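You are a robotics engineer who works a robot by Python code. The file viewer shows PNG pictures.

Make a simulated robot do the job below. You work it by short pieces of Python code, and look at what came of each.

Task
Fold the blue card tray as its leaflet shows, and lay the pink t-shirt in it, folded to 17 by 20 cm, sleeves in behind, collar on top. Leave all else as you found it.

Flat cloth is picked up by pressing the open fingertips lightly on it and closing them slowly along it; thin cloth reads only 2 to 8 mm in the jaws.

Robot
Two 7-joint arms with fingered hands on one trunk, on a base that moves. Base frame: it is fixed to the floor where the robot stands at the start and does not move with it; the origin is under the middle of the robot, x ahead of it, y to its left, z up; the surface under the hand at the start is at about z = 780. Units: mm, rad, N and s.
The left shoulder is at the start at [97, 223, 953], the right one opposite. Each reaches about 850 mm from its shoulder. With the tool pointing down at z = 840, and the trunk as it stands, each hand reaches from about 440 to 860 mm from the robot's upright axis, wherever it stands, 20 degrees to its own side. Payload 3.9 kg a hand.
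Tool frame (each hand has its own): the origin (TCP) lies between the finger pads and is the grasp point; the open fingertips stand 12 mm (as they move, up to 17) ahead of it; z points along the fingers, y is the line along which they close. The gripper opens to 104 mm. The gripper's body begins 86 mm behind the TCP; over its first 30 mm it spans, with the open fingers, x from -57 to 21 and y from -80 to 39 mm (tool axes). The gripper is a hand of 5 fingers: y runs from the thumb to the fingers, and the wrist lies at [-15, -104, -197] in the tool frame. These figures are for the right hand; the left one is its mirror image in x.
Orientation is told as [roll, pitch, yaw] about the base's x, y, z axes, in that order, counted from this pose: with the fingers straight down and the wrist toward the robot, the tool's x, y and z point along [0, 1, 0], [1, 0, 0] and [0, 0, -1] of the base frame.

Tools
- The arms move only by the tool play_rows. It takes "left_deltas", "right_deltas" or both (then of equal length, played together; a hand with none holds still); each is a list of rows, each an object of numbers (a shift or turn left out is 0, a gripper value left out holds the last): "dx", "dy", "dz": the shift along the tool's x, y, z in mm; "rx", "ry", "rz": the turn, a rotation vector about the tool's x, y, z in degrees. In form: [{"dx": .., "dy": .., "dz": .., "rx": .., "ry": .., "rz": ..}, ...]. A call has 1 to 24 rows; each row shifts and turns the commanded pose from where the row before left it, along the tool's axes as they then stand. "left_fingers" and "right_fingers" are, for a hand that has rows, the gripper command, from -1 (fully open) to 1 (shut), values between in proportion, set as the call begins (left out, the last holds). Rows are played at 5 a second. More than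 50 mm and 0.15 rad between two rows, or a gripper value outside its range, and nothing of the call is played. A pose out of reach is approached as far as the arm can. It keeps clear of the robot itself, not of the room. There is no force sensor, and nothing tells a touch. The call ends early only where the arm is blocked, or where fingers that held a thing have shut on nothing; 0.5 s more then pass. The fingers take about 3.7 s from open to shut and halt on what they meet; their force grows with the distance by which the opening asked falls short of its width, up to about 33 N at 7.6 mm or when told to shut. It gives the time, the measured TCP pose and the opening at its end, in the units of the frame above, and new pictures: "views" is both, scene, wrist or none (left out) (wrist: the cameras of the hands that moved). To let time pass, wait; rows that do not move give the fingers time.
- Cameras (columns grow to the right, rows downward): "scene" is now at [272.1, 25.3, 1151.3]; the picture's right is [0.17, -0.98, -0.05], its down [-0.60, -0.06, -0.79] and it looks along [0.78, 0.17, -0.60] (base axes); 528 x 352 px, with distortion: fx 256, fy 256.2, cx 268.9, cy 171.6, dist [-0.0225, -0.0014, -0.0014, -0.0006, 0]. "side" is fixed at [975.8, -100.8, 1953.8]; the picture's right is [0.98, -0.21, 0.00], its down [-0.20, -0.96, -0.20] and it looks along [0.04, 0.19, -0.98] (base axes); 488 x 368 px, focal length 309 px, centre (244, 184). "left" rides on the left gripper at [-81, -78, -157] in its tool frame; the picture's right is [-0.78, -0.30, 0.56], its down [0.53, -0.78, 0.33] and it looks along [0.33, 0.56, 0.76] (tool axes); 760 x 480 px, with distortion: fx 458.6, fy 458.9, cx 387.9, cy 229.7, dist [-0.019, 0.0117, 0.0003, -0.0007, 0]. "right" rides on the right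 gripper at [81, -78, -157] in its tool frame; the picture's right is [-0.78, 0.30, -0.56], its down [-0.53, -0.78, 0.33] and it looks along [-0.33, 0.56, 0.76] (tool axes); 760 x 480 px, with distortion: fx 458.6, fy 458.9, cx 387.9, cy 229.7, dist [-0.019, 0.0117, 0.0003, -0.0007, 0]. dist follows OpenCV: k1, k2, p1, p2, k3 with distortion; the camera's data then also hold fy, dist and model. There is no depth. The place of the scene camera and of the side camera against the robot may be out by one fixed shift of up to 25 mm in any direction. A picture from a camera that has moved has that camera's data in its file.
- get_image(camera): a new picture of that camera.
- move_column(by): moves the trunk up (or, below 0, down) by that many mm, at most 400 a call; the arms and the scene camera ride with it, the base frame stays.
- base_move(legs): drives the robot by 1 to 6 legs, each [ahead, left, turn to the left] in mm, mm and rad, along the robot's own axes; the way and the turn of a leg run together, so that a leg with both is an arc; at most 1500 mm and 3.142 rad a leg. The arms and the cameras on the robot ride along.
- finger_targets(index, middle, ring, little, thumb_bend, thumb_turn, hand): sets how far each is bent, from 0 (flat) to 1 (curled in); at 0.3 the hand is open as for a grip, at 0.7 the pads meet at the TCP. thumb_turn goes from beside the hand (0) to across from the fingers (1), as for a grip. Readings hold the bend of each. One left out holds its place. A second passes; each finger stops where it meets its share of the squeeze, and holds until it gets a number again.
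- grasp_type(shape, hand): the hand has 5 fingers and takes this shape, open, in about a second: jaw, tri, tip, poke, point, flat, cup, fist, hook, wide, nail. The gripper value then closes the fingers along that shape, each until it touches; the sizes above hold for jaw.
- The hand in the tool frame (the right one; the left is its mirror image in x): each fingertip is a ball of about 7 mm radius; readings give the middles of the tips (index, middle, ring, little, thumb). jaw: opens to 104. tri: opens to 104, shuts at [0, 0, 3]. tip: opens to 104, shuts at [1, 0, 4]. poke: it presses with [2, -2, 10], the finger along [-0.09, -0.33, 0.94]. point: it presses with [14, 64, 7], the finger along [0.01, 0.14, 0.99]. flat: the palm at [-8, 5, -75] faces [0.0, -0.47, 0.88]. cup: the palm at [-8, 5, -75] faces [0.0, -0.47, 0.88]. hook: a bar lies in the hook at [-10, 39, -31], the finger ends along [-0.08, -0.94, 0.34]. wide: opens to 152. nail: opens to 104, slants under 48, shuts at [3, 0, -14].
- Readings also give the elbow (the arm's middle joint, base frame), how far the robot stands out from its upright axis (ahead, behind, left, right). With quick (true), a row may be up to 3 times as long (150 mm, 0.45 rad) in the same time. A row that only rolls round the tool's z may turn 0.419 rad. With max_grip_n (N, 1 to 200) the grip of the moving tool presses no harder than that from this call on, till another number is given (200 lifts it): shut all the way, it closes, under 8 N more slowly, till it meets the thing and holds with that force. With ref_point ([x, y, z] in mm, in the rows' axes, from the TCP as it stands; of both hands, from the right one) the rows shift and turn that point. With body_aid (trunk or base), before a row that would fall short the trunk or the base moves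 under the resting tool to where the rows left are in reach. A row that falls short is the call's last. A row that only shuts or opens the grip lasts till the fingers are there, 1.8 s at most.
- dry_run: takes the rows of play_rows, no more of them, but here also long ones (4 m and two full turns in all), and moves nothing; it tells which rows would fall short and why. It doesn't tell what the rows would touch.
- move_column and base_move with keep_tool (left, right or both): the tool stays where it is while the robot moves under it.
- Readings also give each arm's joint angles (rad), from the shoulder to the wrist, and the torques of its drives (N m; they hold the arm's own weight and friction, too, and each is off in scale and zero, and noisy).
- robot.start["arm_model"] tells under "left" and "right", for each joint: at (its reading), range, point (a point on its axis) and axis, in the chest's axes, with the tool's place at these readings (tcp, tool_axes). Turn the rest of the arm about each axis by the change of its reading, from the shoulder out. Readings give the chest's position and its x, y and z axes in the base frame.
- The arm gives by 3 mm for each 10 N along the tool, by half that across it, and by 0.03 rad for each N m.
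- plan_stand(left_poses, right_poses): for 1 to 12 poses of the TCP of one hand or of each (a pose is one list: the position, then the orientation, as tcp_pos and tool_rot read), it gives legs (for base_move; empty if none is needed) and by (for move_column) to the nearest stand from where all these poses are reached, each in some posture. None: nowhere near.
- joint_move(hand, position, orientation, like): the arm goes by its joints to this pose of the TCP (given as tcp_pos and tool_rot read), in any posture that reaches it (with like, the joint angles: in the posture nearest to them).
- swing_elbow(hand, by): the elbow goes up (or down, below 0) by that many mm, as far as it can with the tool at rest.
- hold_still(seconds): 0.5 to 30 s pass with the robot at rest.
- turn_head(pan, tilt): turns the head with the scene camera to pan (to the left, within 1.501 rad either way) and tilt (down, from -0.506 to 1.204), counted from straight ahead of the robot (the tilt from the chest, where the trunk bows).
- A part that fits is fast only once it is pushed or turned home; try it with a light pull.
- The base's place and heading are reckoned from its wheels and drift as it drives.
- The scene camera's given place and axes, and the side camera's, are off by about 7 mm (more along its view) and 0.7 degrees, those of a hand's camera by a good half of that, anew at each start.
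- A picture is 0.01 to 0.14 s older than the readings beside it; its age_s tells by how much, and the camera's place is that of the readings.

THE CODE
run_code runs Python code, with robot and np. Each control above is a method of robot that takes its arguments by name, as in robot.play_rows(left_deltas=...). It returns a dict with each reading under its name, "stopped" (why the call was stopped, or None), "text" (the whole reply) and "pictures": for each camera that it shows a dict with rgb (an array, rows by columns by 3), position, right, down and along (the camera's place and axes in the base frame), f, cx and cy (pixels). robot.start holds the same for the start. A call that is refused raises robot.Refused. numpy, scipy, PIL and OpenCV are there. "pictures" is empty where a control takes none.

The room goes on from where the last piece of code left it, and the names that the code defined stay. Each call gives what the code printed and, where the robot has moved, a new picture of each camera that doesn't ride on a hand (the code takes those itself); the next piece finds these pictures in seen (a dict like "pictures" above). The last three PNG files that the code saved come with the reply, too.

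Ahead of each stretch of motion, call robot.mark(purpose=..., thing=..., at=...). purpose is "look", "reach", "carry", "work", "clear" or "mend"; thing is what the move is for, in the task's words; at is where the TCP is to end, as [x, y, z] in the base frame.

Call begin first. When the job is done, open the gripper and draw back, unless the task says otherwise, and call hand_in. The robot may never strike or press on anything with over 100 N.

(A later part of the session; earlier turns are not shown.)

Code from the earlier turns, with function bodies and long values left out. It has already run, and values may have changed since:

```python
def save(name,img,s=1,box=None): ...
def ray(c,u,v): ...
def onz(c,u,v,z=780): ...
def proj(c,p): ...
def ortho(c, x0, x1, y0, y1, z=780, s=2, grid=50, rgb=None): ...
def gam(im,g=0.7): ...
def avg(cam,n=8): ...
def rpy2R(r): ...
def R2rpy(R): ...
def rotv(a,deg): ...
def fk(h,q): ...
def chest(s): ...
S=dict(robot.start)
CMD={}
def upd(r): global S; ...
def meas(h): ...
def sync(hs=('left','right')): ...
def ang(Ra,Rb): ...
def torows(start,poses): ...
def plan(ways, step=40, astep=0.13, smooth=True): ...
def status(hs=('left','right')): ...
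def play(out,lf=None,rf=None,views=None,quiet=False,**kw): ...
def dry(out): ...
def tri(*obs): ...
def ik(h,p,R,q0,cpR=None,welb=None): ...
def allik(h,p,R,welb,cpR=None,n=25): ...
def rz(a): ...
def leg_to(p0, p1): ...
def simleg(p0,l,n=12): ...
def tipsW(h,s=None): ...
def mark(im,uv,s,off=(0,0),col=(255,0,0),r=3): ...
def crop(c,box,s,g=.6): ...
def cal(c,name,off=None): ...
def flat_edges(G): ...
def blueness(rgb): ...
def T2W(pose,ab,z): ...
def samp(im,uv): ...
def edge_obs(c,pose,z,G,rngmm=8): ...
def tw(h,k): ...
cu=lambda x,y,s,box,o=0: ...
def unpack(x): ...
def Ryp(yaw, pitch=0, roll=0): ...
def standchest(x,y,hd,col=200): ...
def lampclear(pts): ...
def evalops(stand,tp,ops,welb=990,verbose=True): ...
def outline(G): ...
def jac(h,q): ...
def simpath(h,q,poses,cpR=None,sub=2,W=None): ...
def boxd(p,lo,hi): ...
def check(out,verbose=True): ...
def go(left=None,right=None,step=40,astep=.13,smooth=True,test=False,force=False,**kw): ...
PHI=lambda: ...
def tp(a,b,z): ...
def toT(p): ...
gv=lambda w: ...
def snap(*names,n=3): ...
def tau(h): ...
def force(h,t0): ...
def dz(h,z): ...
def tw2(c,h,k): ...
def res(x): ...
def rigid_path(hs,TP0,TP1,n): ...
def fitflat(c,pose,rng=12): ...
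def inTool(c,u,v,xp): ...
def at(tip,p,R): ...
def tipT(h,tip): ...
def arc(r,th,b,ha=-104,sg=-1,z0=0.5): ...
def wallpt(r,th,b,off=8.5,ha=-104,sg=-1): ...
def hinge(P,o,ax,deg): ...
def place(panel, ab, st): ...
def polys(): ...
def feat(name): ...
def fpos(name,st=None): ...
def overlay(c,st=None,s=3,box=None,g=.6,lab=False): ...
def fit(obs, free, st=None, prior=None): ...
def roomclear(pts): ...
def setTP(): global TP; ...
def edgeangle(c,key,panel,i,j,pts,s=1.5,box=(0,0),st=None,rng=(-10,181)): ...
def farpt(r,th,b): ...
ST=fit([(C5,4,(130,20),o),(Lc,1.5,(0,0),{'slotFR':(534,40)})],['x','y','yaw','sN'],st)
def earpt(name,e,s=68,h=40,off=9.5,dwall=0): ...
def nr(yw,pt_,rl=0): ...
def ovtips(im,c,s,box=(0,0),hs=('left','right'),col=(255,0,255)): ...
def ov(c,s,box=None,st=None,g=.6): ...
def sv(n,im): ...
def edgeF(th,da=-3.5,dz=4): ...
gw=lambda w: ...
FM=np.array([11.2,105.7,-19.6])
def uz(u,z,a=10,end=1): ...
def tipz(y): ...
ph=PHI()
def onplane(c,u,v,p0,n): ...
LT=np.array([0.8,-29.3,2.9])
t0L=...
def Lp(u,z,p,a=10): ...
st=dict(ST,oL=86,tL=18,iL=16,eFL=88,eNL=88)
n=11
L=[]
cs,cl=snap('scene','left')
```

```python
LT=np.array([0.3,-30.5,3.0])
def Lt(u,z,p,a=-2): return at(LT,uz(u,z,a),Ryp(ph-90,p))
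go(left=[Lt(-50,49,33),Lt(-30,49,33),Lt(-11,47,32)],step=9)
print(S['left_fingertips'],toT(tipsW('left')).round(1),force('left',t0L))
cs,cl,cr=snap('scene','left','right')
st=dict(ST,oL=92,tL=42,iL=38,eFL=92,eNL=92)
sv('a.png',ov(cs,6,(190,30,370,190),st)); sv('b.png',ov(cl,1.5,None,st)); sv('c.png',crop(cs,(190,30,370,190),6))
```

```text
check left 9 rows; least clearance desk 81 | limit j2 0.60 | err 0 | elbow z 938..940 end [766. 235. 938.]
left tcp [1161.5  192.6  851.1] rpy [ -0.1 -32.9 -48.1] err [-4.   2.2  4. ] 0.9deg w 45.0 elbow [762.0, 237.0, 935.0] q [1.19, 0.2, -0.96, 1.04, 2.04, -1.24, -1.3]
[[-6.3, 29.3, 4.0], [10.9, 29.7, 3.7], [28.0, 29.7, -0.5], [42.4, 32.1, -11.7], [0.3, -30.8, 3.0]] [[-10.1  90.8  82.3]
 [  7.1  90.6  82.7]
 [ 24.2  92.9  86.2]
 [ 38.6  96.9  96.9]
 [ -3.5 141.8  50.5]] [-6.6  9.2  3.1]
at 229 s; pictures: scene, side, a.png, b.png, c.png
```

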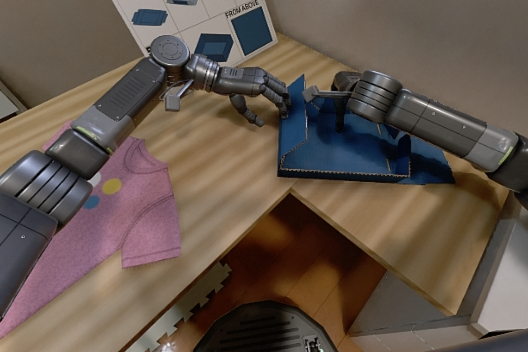

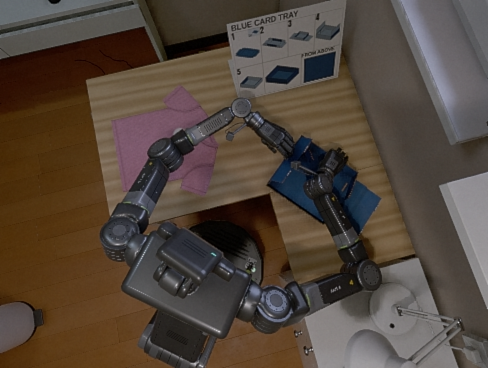

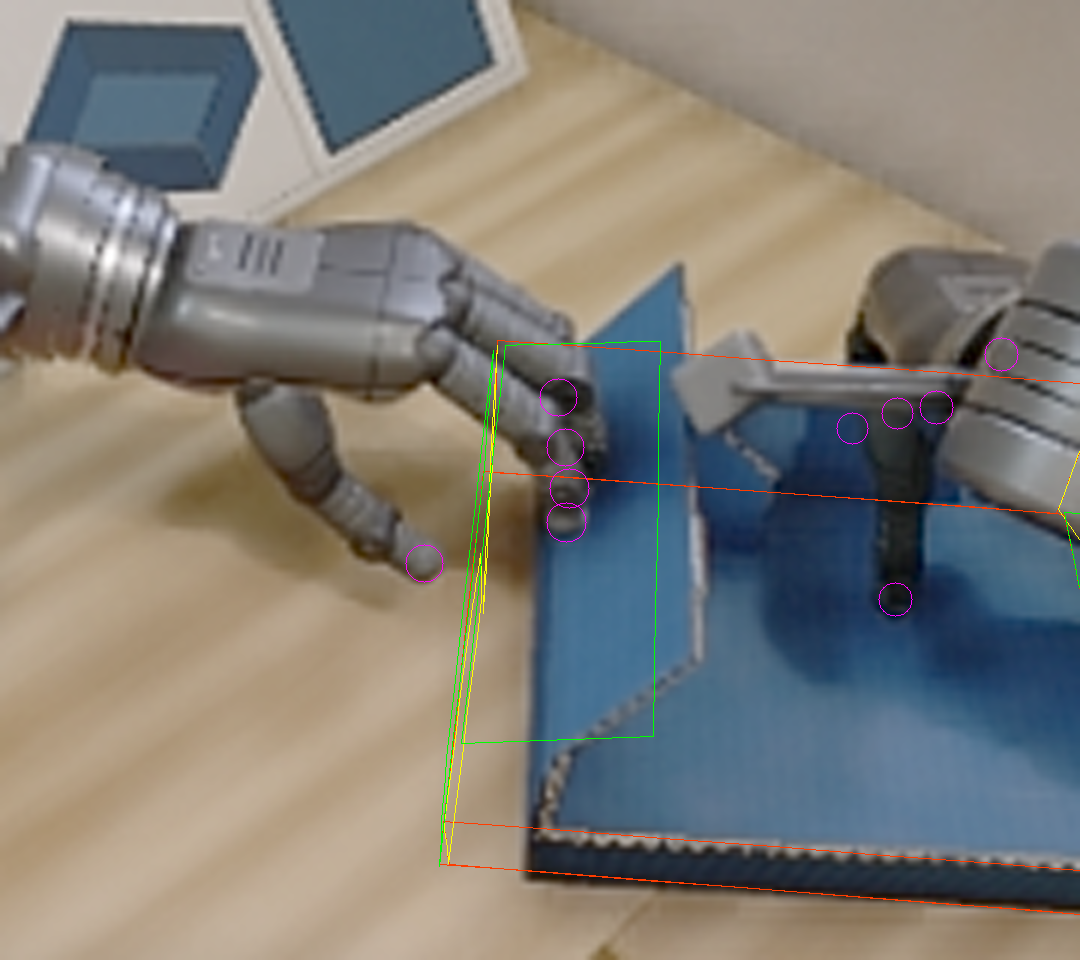

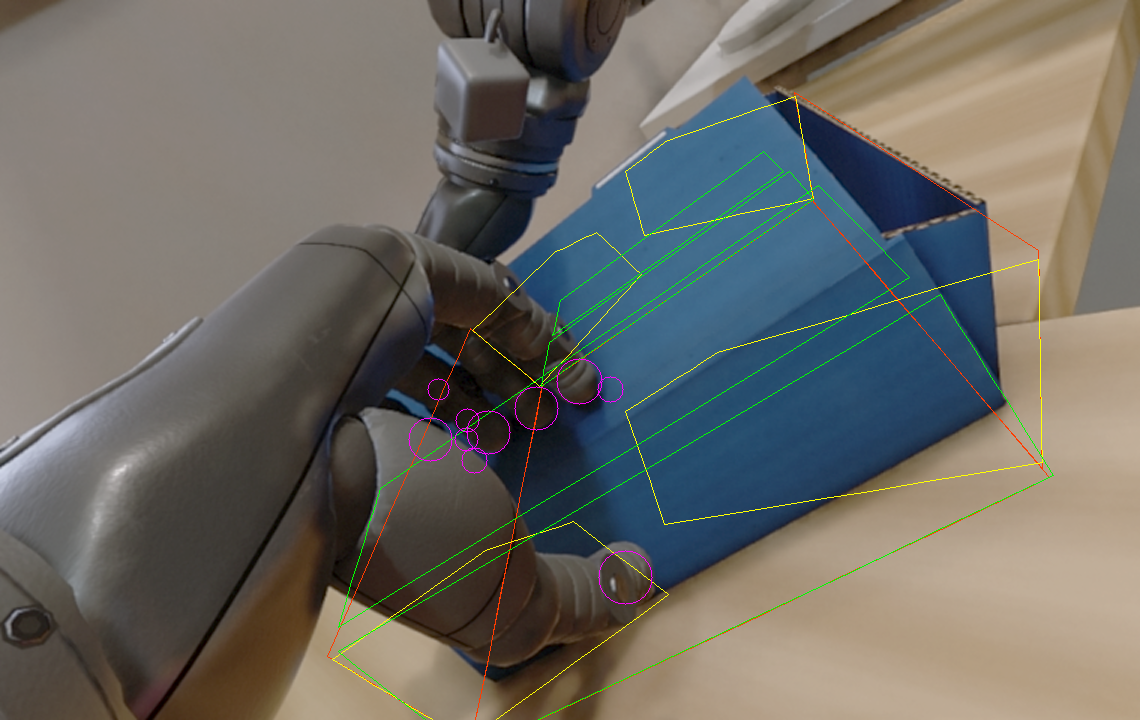

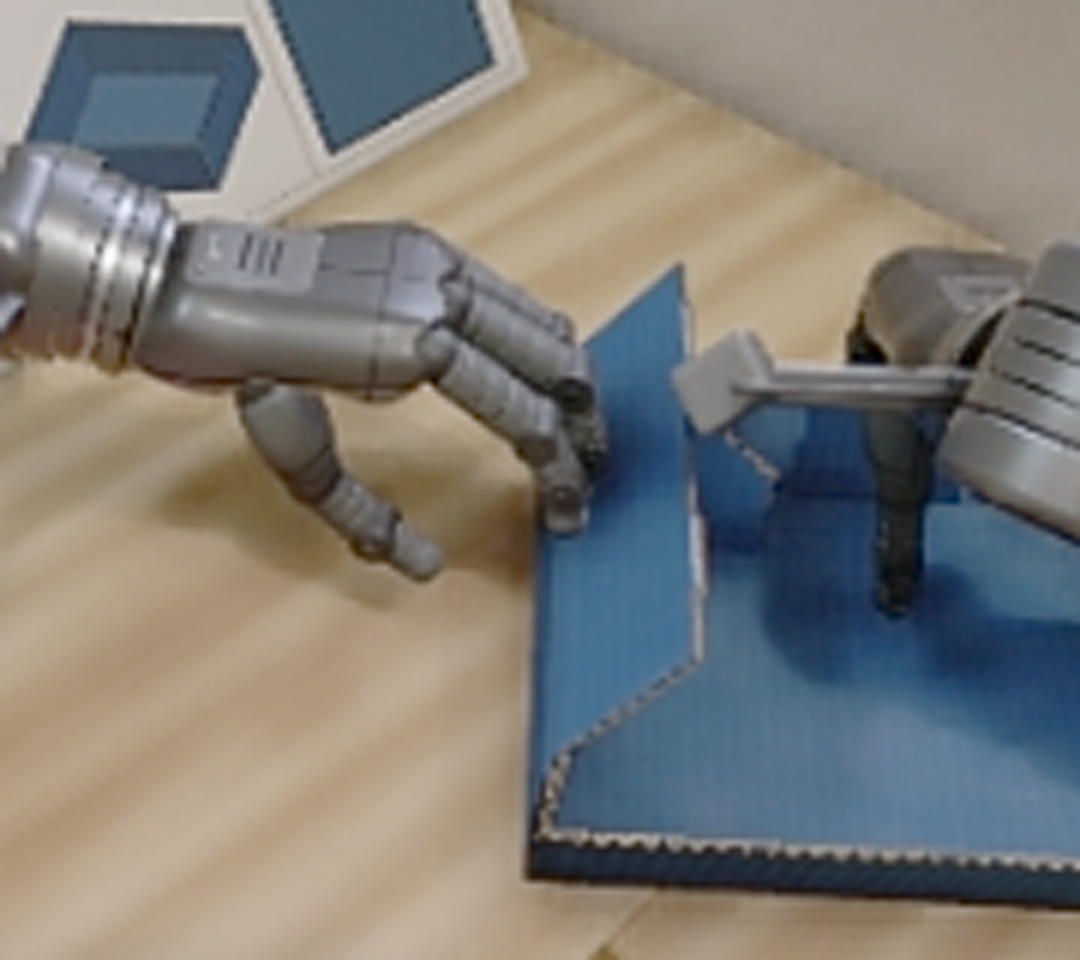

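```python
st=fit([(cs,6,np.array([190,30]),{'iL1':(681,264),'iL2':(697,660),'sN1':(545,833),'b1':(527,878)}),
 (cl,1.5,np.array([0,0]),{'iL2':(745,78),'oL2':(902,236),'sN1':(986,203),'sN2':(779,90),'oL3':(1005,403),'oL0':(497,681)})],['x','y','yaw','sN','oL','tL','iL'],st=dict(ST,oL=95,tL=25,iL=22,eFL=130,eNL=95),prior={'yaw':(42,1.5),'iL':(22,6)})
sv('a.png',ov(cs,4,(220,40,480,200),st)); sv('b.png',ov(cl,1.5,None,st)); sv('c.png',ov(cr,1.5,None,st,g=.5))
```

```text
{'x': 1262.1, 'y': 85.9, 'yaw': 43.2, 'sN': 68.4, 'oL': 92.3, 'tL': 17.7, 'iL': 23.3} rms px 1.76
at 229 s; pictures: a.png, b.png, c.png
```

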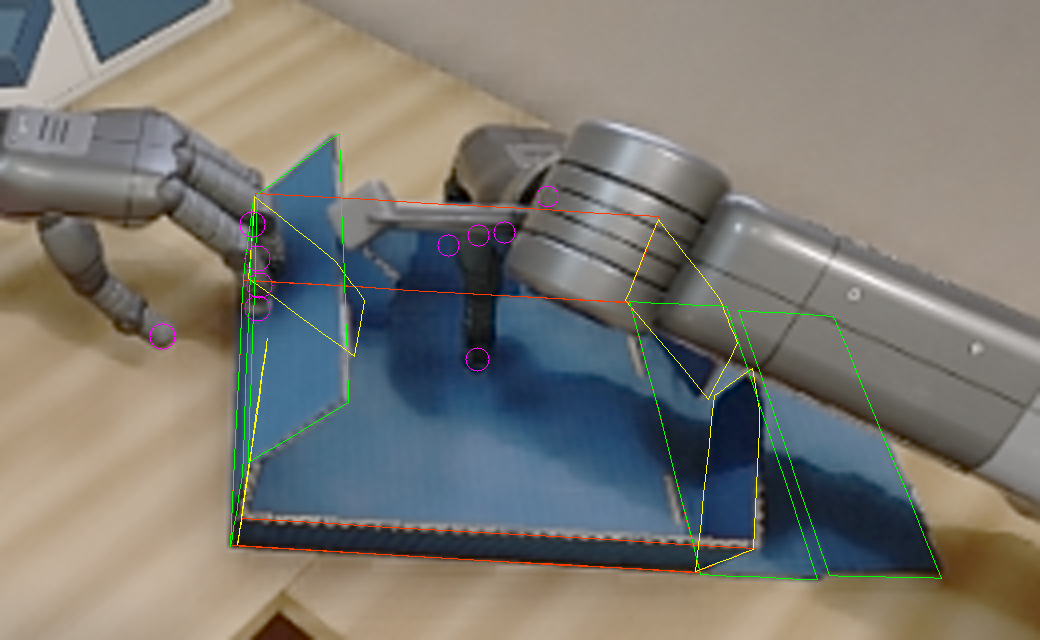

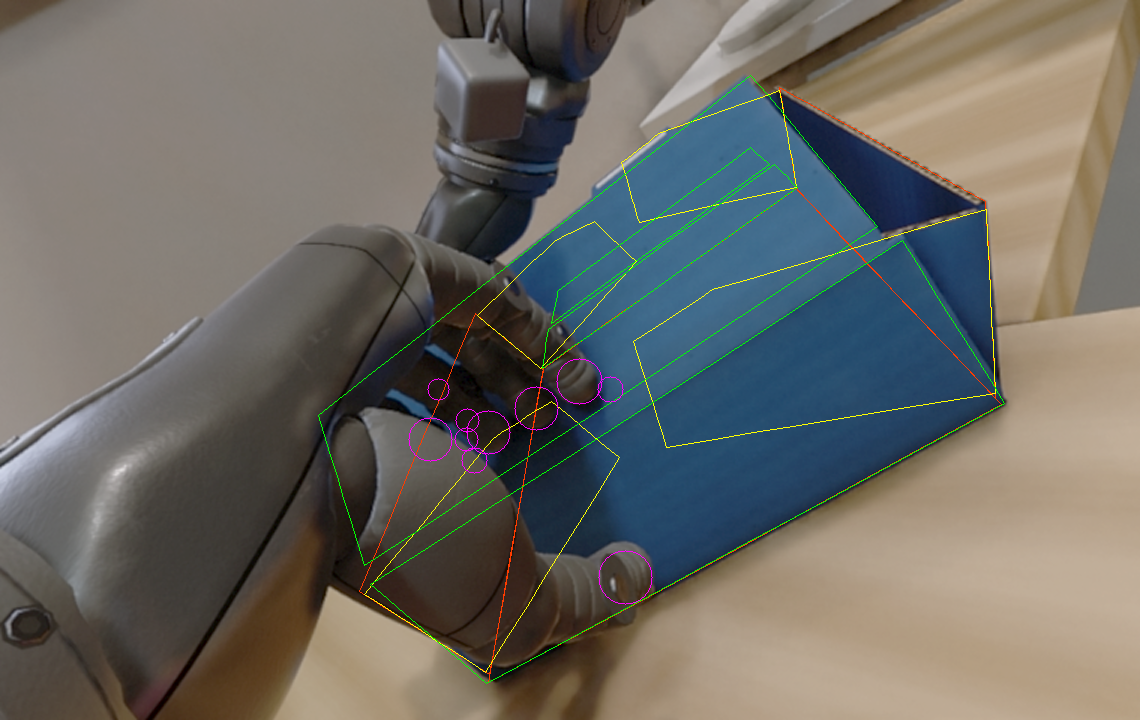

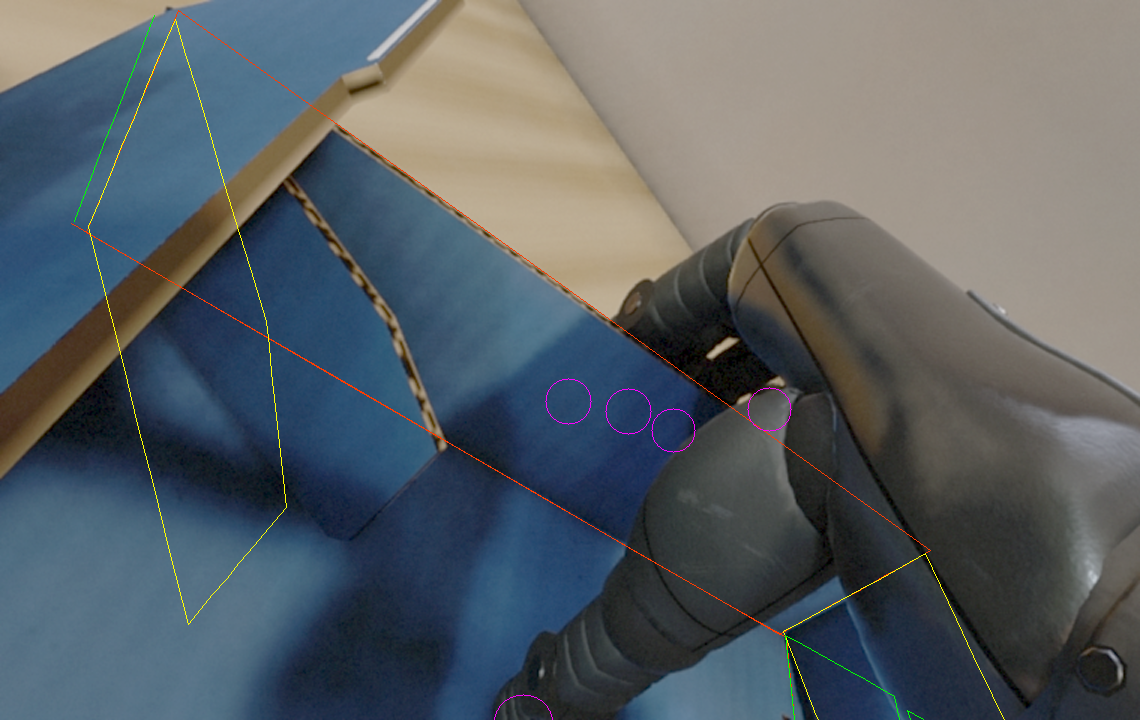

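```python
ST.update(st); ST['yaw']=42.8; setTP(); ph=PHI()
print(toT(tipsW('left')).round(1),toT(tipsW('right')).round(1))
LI=np.array([2.3,29.5,3.9])
def Lf(u,z,p,a=17): return at(LI,uz(u,z,a),Ryp(ph-90,p))
go(left=[Lf(4,92,32,6),Lf(5,111,32,16),Lf(19,108,32)],step=9)
print(toT(tipsW('left')).round(1),force('left',t0L))
cs,cl,cr=snap('scene','left','right')
st=dict(ST,oL=86,tL=23,iL=22,eFL=88,eNL=88)
sv('a.png',ov(cs,4,(220,30,480,200),st)); sv('b.png',ov(cl,1.5,None,st)); sv('c.png',ov(cr,1.5,None,st,g=.5))
```

```text
[[ -8.  120.   82.3]
 [  9.2 119.6  82.7]
 [ 26.3 121.5  86.2]
 [ 40.8 125.4  96.9]
 [ -0.6 170.9  50.5]] [[119.5  -2.6  26.4]
 [125.1 -21.4  31.5]
 [125.1 -36.7  35.4]
 [138.3 -60.6  54.5]
 [ 37.4 -17.8   9.1]]
 check left 7 rows; least clearance desk 85 | limit j2 0.56 | err 0 | elbow z 939..956 end [781. 235. 955.]
left tcp [1180.8  193.4  878.5] rpy [  0.  -32.3 -47.2] err [-0.6 -1.3  1.4] 0.3deg w 43.8 elbow [778.0, 239.0, 954.0] q [1.26, 0.17, -0.97, 1.0, 2.04, -1.23, -1.25]
[[  7.8 108.8 108.1]
 [ 23.9 106.7 109.5]
 [ 41.4 109.3 113.4]
 [ 55.8 113.3 124.1]
 [ 13.7 158.6  78.1]] [-1.4  4.4  0.9]
at 231 s; pictures: scene, side, a.png, b.png, c.png
```

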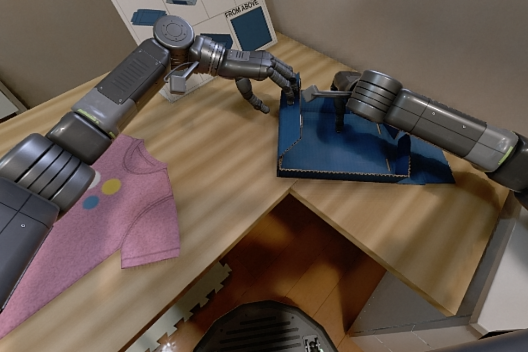

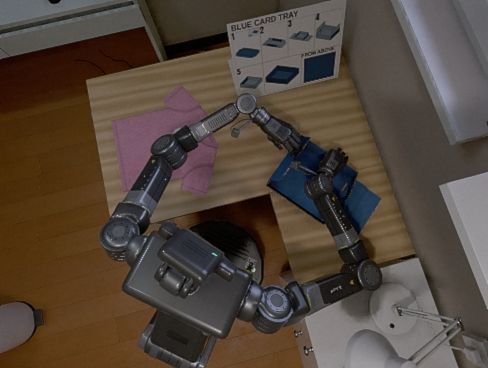

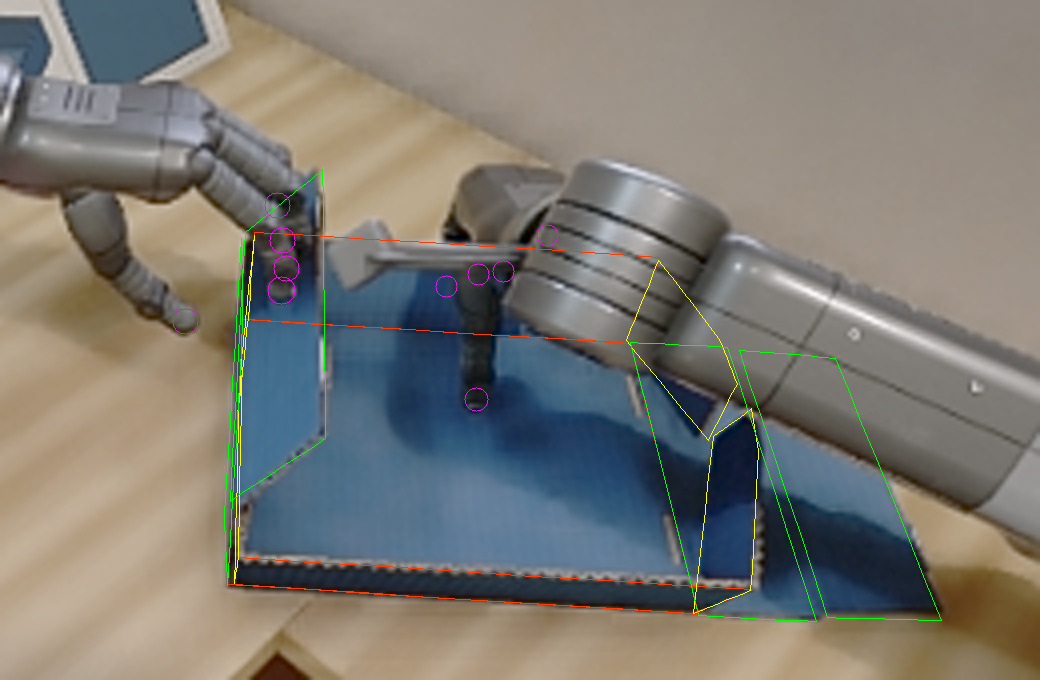

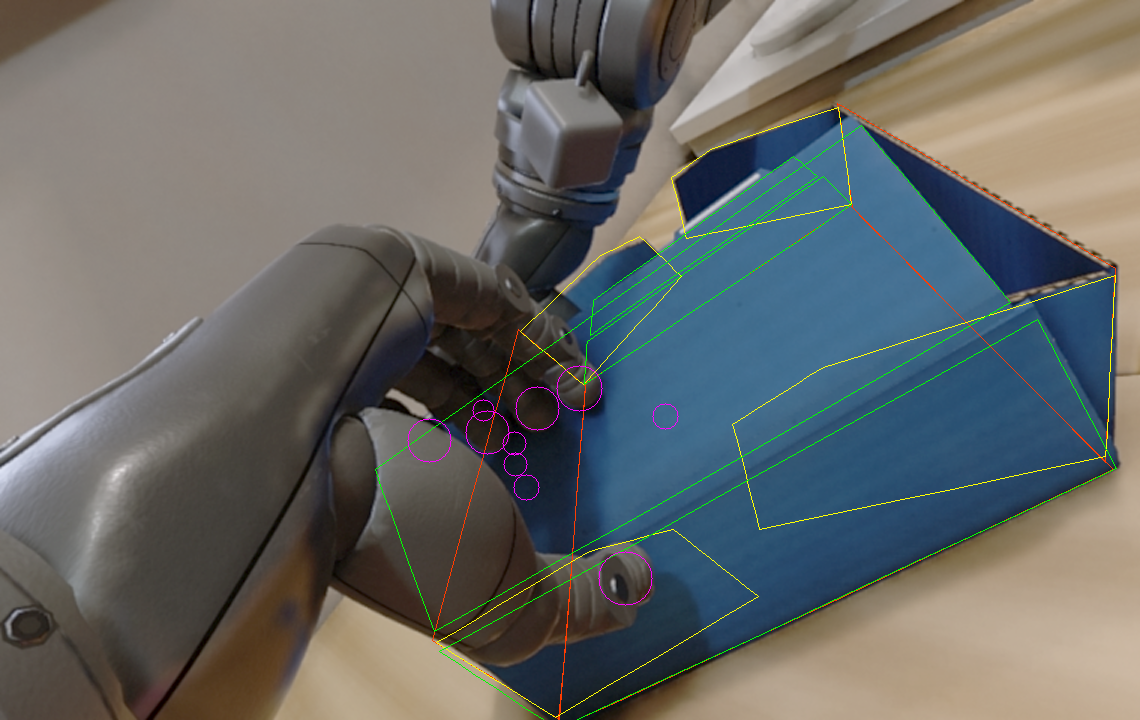

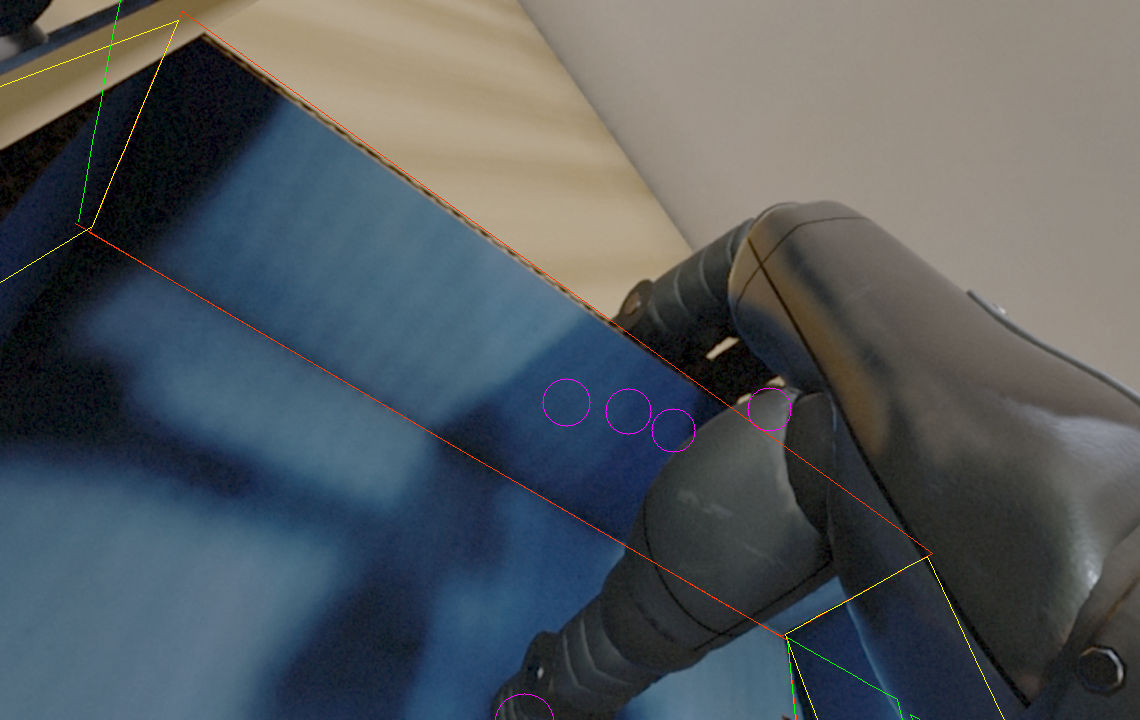

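```python
def tipuz(o,ti,r,off=8.3):
    d=lambda a: np.array([-np.cos(np.radians(a)),np.sin(np.radians(a))])
    return np.array([0,1.5])+63*d(o)+7*d(o+ti/2)+r*d(o+ti)+off*d(o+ti-90)
LI=np.array([2.3,33,3.9]); L=[]
for o,ti,r,p in [(88,52,44,32),(87,64,44,32),(87,76,43.5,31),(87,88,43,29),(87,100,42.5,24),(87,112,42,17)]:
    u,z=tipuz(o,ti,r); L.append(Lf(u,z,p)); print(ti,round(u),round(z),toT(L[-1][0]+L[-1][1]@np.array([0,-33.5,3])).round(0))
go(left=L,step=9,lf=gv(51))
print(toT(tipsW('left')).round(1),force('left',t0L))
cs,cl,cr=snap('scene','left','right')
st=dict(ST,oL=87,tL=56,iL=56,eFL=88,eNL=88,sN=82)
sv('a.png',ov(cs,4,(220,30,480,200),st)); sv('b.png',ov(cl,1.5,None,st)); sv('c.png',ov(cr,1.5,None,st,g=.5))
```

```text
52 29 105 [[ 15. 154.  71.]]
64 35 99 [[ 15. 149.  65.]]
76 40 91 [[ 15. 144.  57.]]
88 43 82 [[ 15. 142.  50.]]
100 45 72 [[ 15. 143.  46.]]
112 45 63 [[ 15. 146.  44.]]
 check left 7 rows; least clearance desk 95 | limit j2 0.49 | err 0 | elbow z 951..975 end [806. 230. 975.]
left tcp [1194.9  178.2  845.8] rpy [  0.4 -18.2 -47.2] err [-0.1 -1.7  7.5] 1.3deg w 52.0 elbow [802.0, 233.0, 972.0] q [1.33, 0.1, -1.11, 0.99, 1.87, -1.2, -1.12]
[[  7.8  80.9  70.8]
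 [ 23.5  80.2  72.2]
 [ 42.2  82.9  75. ]
 [ 56.4  84.   87.2]
 [ 13.5 143.6  51.2]] [-5.4  3.3 10.4]
at 233 s; pictures: scene, side, a.png, b.png, c.png
```

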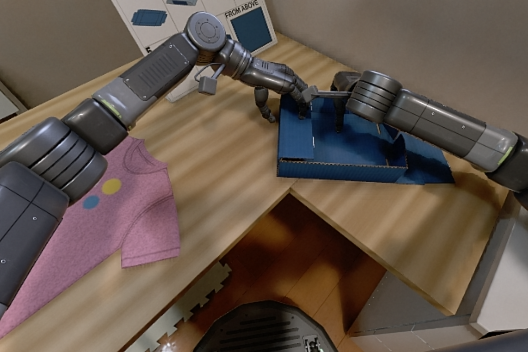

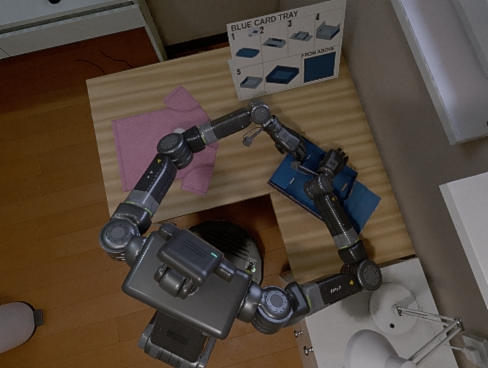

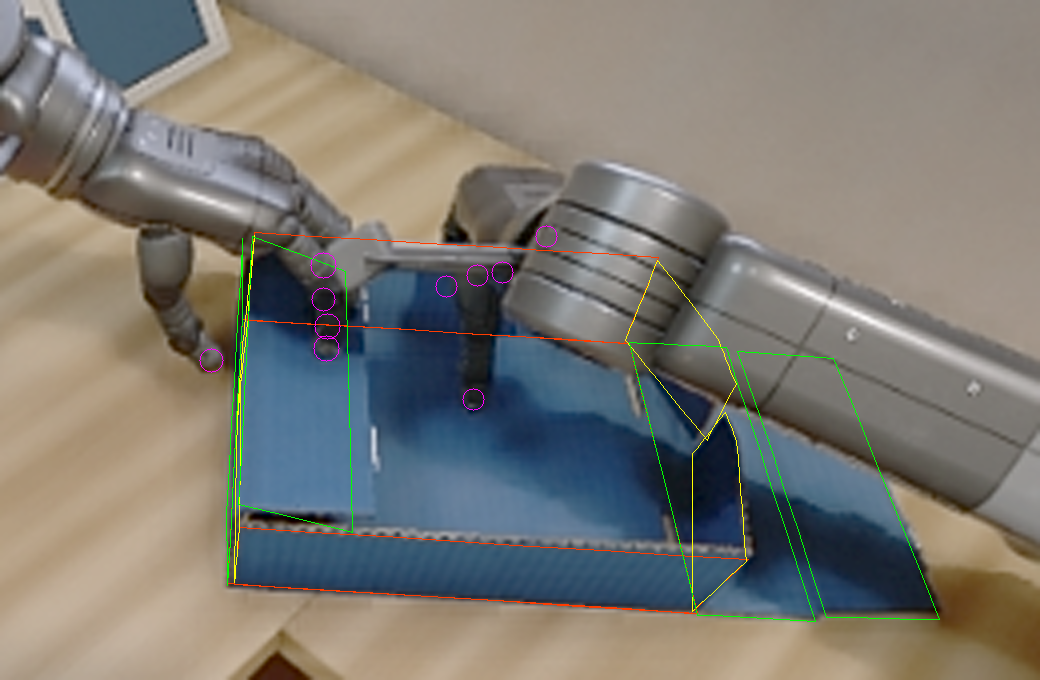

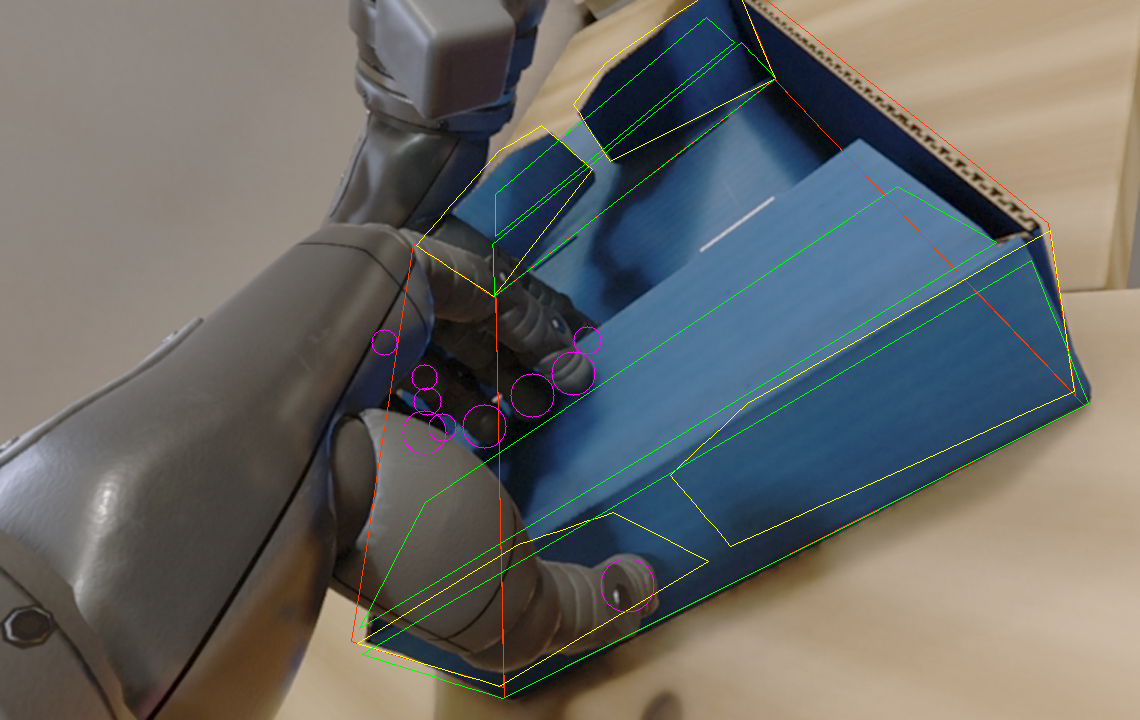

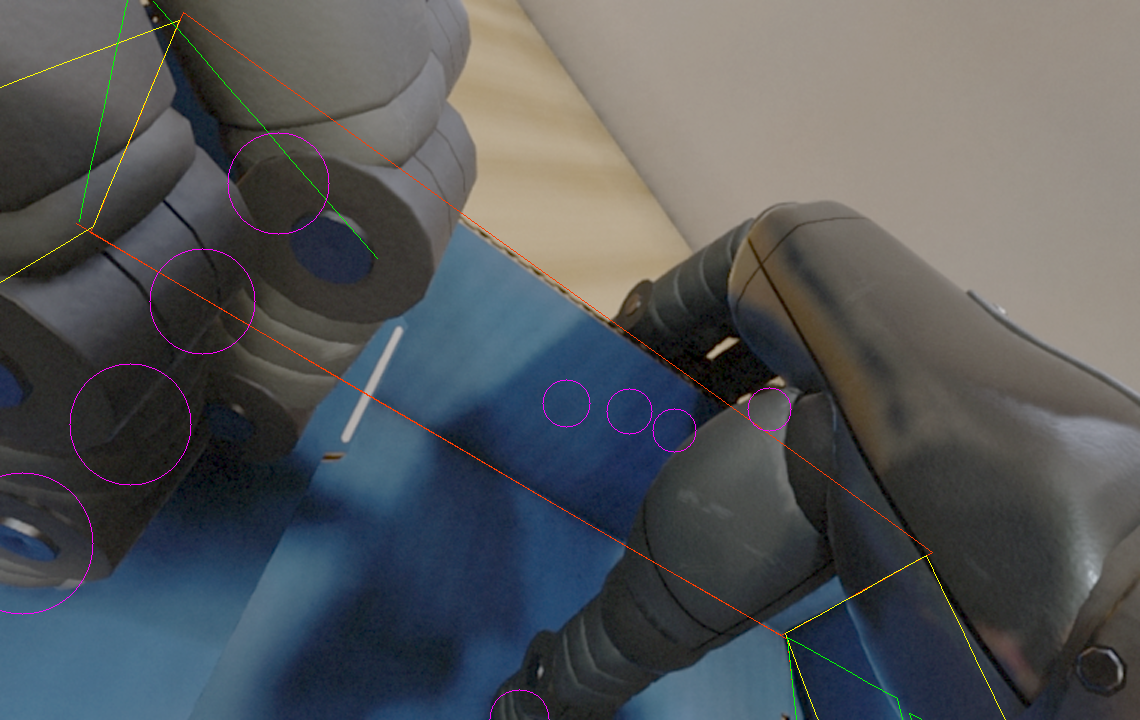

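```python
def Lc(u,z,p,a=15): return (uz(u,z,a),Ryp(ph-90,p))
print(toT(CMD['left'][0]))
L=[Lc(15.5,51,11),Lc(15.5,46,6),Lc(15,41.5,1),Lc(14,38,-3),Lc(13,36,-5)]
go(left=L,step=12,lf=gv(33))
print(S['left_fingertips'],toT(tipsW('left')).round(1),force('left',t0L))
cs,cl,cr=snap('scene','left','right')
st=dict(ST,oL=90,tL=70,iL=70,eFL=88,eNL=88,sN=86,sF=86)
sv('a.png',ov(cs,4,(220,30,480,200),st)); sv('b.png',ov(cl,1.5,None,st)); sv('c.png',ov(cr,1.5,None,st,g=.5))
```

```text
[[ 14.7 114.6  56.9]]
 check left 5 rows; least clearance desk 131 | limit j2 0.36 | err 0 | elbow z 986..1014 end [ 848.  211. 1014.]
STOPPED: stopped in row 4 (left hand): the arm was blocked; the commanded pose is now the measured one
time_s: 234.0
left_tcp_pos: [1203.6, 174.2, 853.8]
left_tool_rot: [0.009, -0.098, -0.826]
left_width: 37.5
left_shape: jaw
left_bend: [0.56, 0.56, 0.58, 0.58, 0.56, 1.0]
left_fingertips: [[-5.8, 24.7, 3.7], [11.2, 25.6, 3.2], [27.8, 23.1, 0.0], [42.9, 25.5, -12.0], [-1.1, -25.2, 2.9]]
left_joint angles: [1.461, 0.019, -1.223, 0.955, 1.772, -1.248, -0.981]
left_joint torques: [12.13, -2.22, 2.82, 3.18, 0.2, 0.49, 0.06]
left_elbow: [831.0, 227.0, 1010.0]
right_tcp_pos: [1342.6, 145.6, 808.7]
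right_tool_rot: [-0.01, -0.29, 0.756]
right_width: 68.0
right_shape: fingers
right_bend: [0.58, 0.55, 0.54, 0.39, 0.36, 0.99]
right_fingertips: [[7.8, 19.5, 7.1], [-11.4, 26.9, 3.6], [-26.7, 28.0, 0.0], [-50.8, 46.1, -14.2], [-2.6, -63.1, 0.6]]
right_joint angles: [1.056, 0.86, -1.091, 1.871, 0.314, -1.257, 1.204]
right_joint torques: [10.61, 6.34, 6.95, 2.48, -0.47, 0.78, 0.05]
right_elbow: [1303.0, -267.0, 952.0]
left joints allow a turn about the tool's z of: [0.349, -2.793]
trunk travel left (down, up): [-203.0, 188.0]
robot x, y, heading: [787.9, -192.4, 0.957]
stands out: [650.0, 410.0, 290.0, 540.0]
chest position: [797.5, -187.6, 1085.3]
chest axes: [[0.5699, 0.8113, -0.1301], [-0.8183, 0.5749, 0.0004], [0.0752, 0.1062, 0.9915]]
head pan, tilt: [-0.148, 0.848]
stopped in row 4 (left hand): the arm was blocked; the commanded pose is now the measured one
left tcp [1203.6  174.2  853.8] rpy [  0.5  -5.6 -47.3] err [ 7.7 -5.2 36.4] 10.6deg w 37.5 elbow [831.0, 227.0, 1010.0] q [1.46, 0.02, -1.22, 0.96, 1.77, -1.25, -0.98]
[[-5.8, 24.7, 3.7], [11.2, 25.6, 3.2], [27.8, 23.1, 0.0], [42.9, 25.5, -12.0], [-1.1, -25.2, 2.9]] [[ 11.3  79.6  71.1]
 [ 28.3  78.8  71.8]
 [ 44.8  81.6  74.9]
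 [ 59.8  80.3  87.2]
 [ 16.1 129.4  67. ]] [-4.6  2.8  5. ]
at 234 s; pictures: scene, side, a.png, b.png, c.png
```

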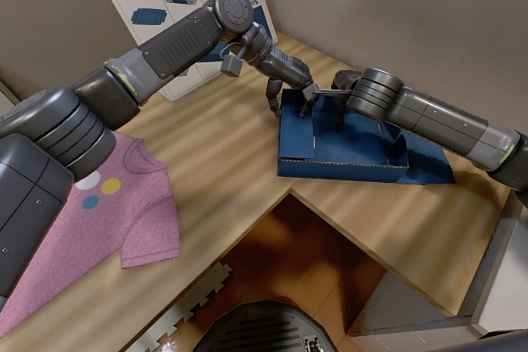

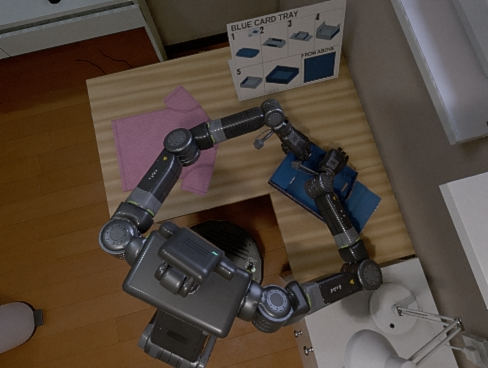

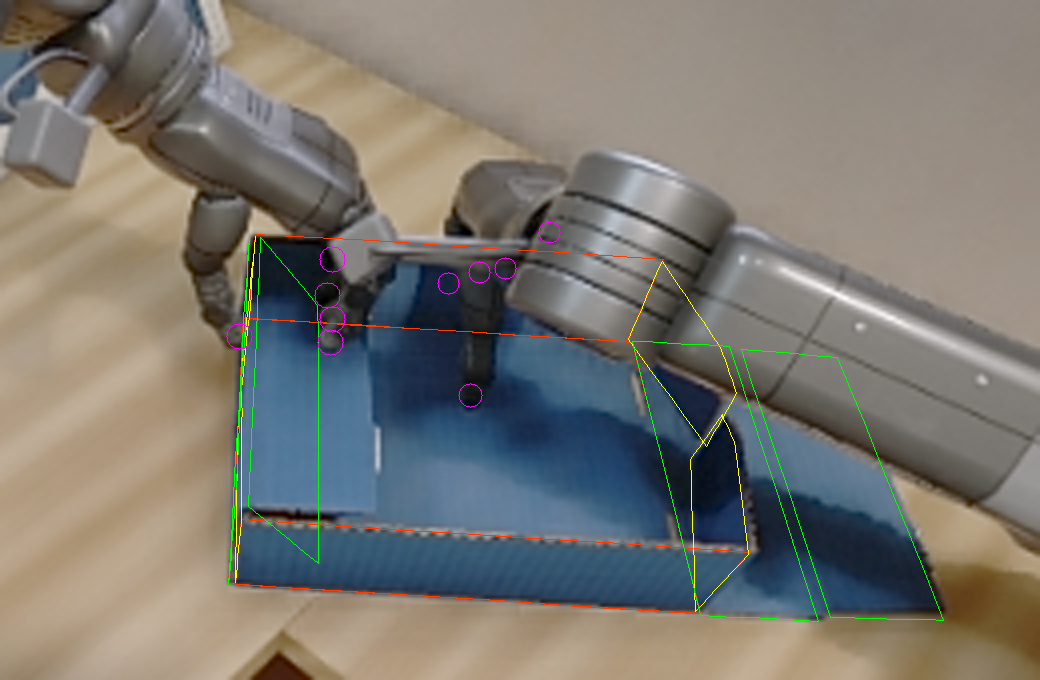

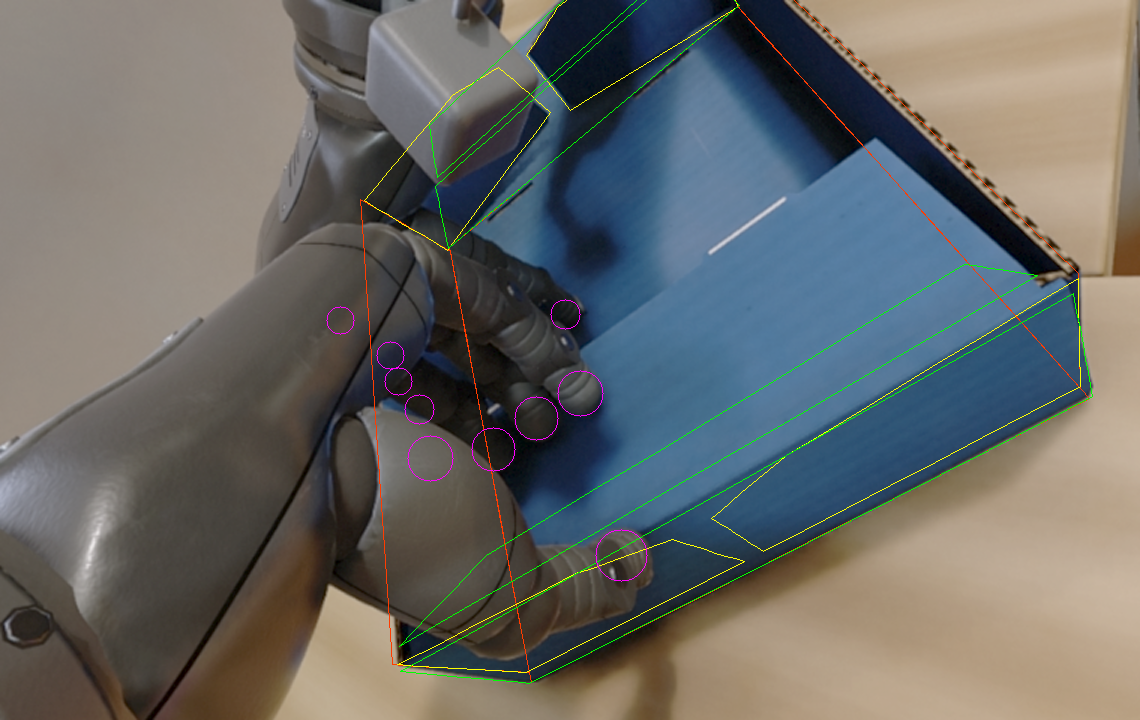

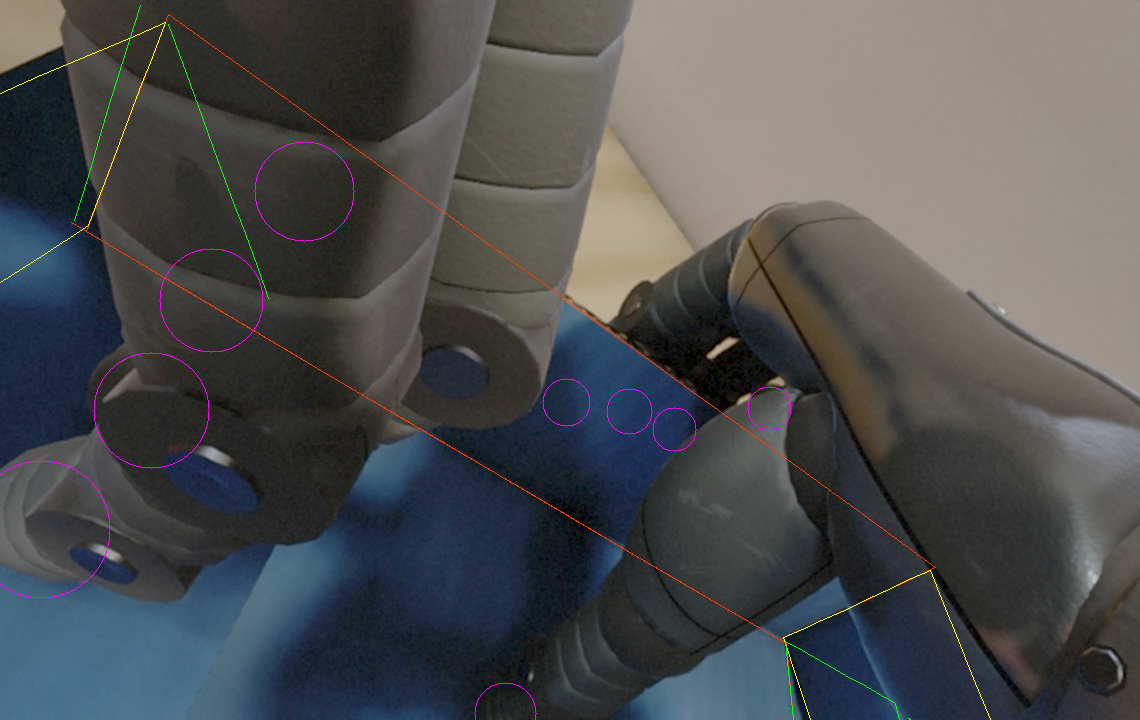

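```python
cs,cl,cr,cd=snap('scene','left','right','side',n=6)
sv('a.png',crop(cs,(255,70,365,190),9,.45)); sv('b.png',crop(cl,(520,60,760,290),5,.45)); sv('c.png',crop(cl,(220,330,420,480),6,.4))
```

```text
at 234 s; pictures: a.png, b.png, c.png
```

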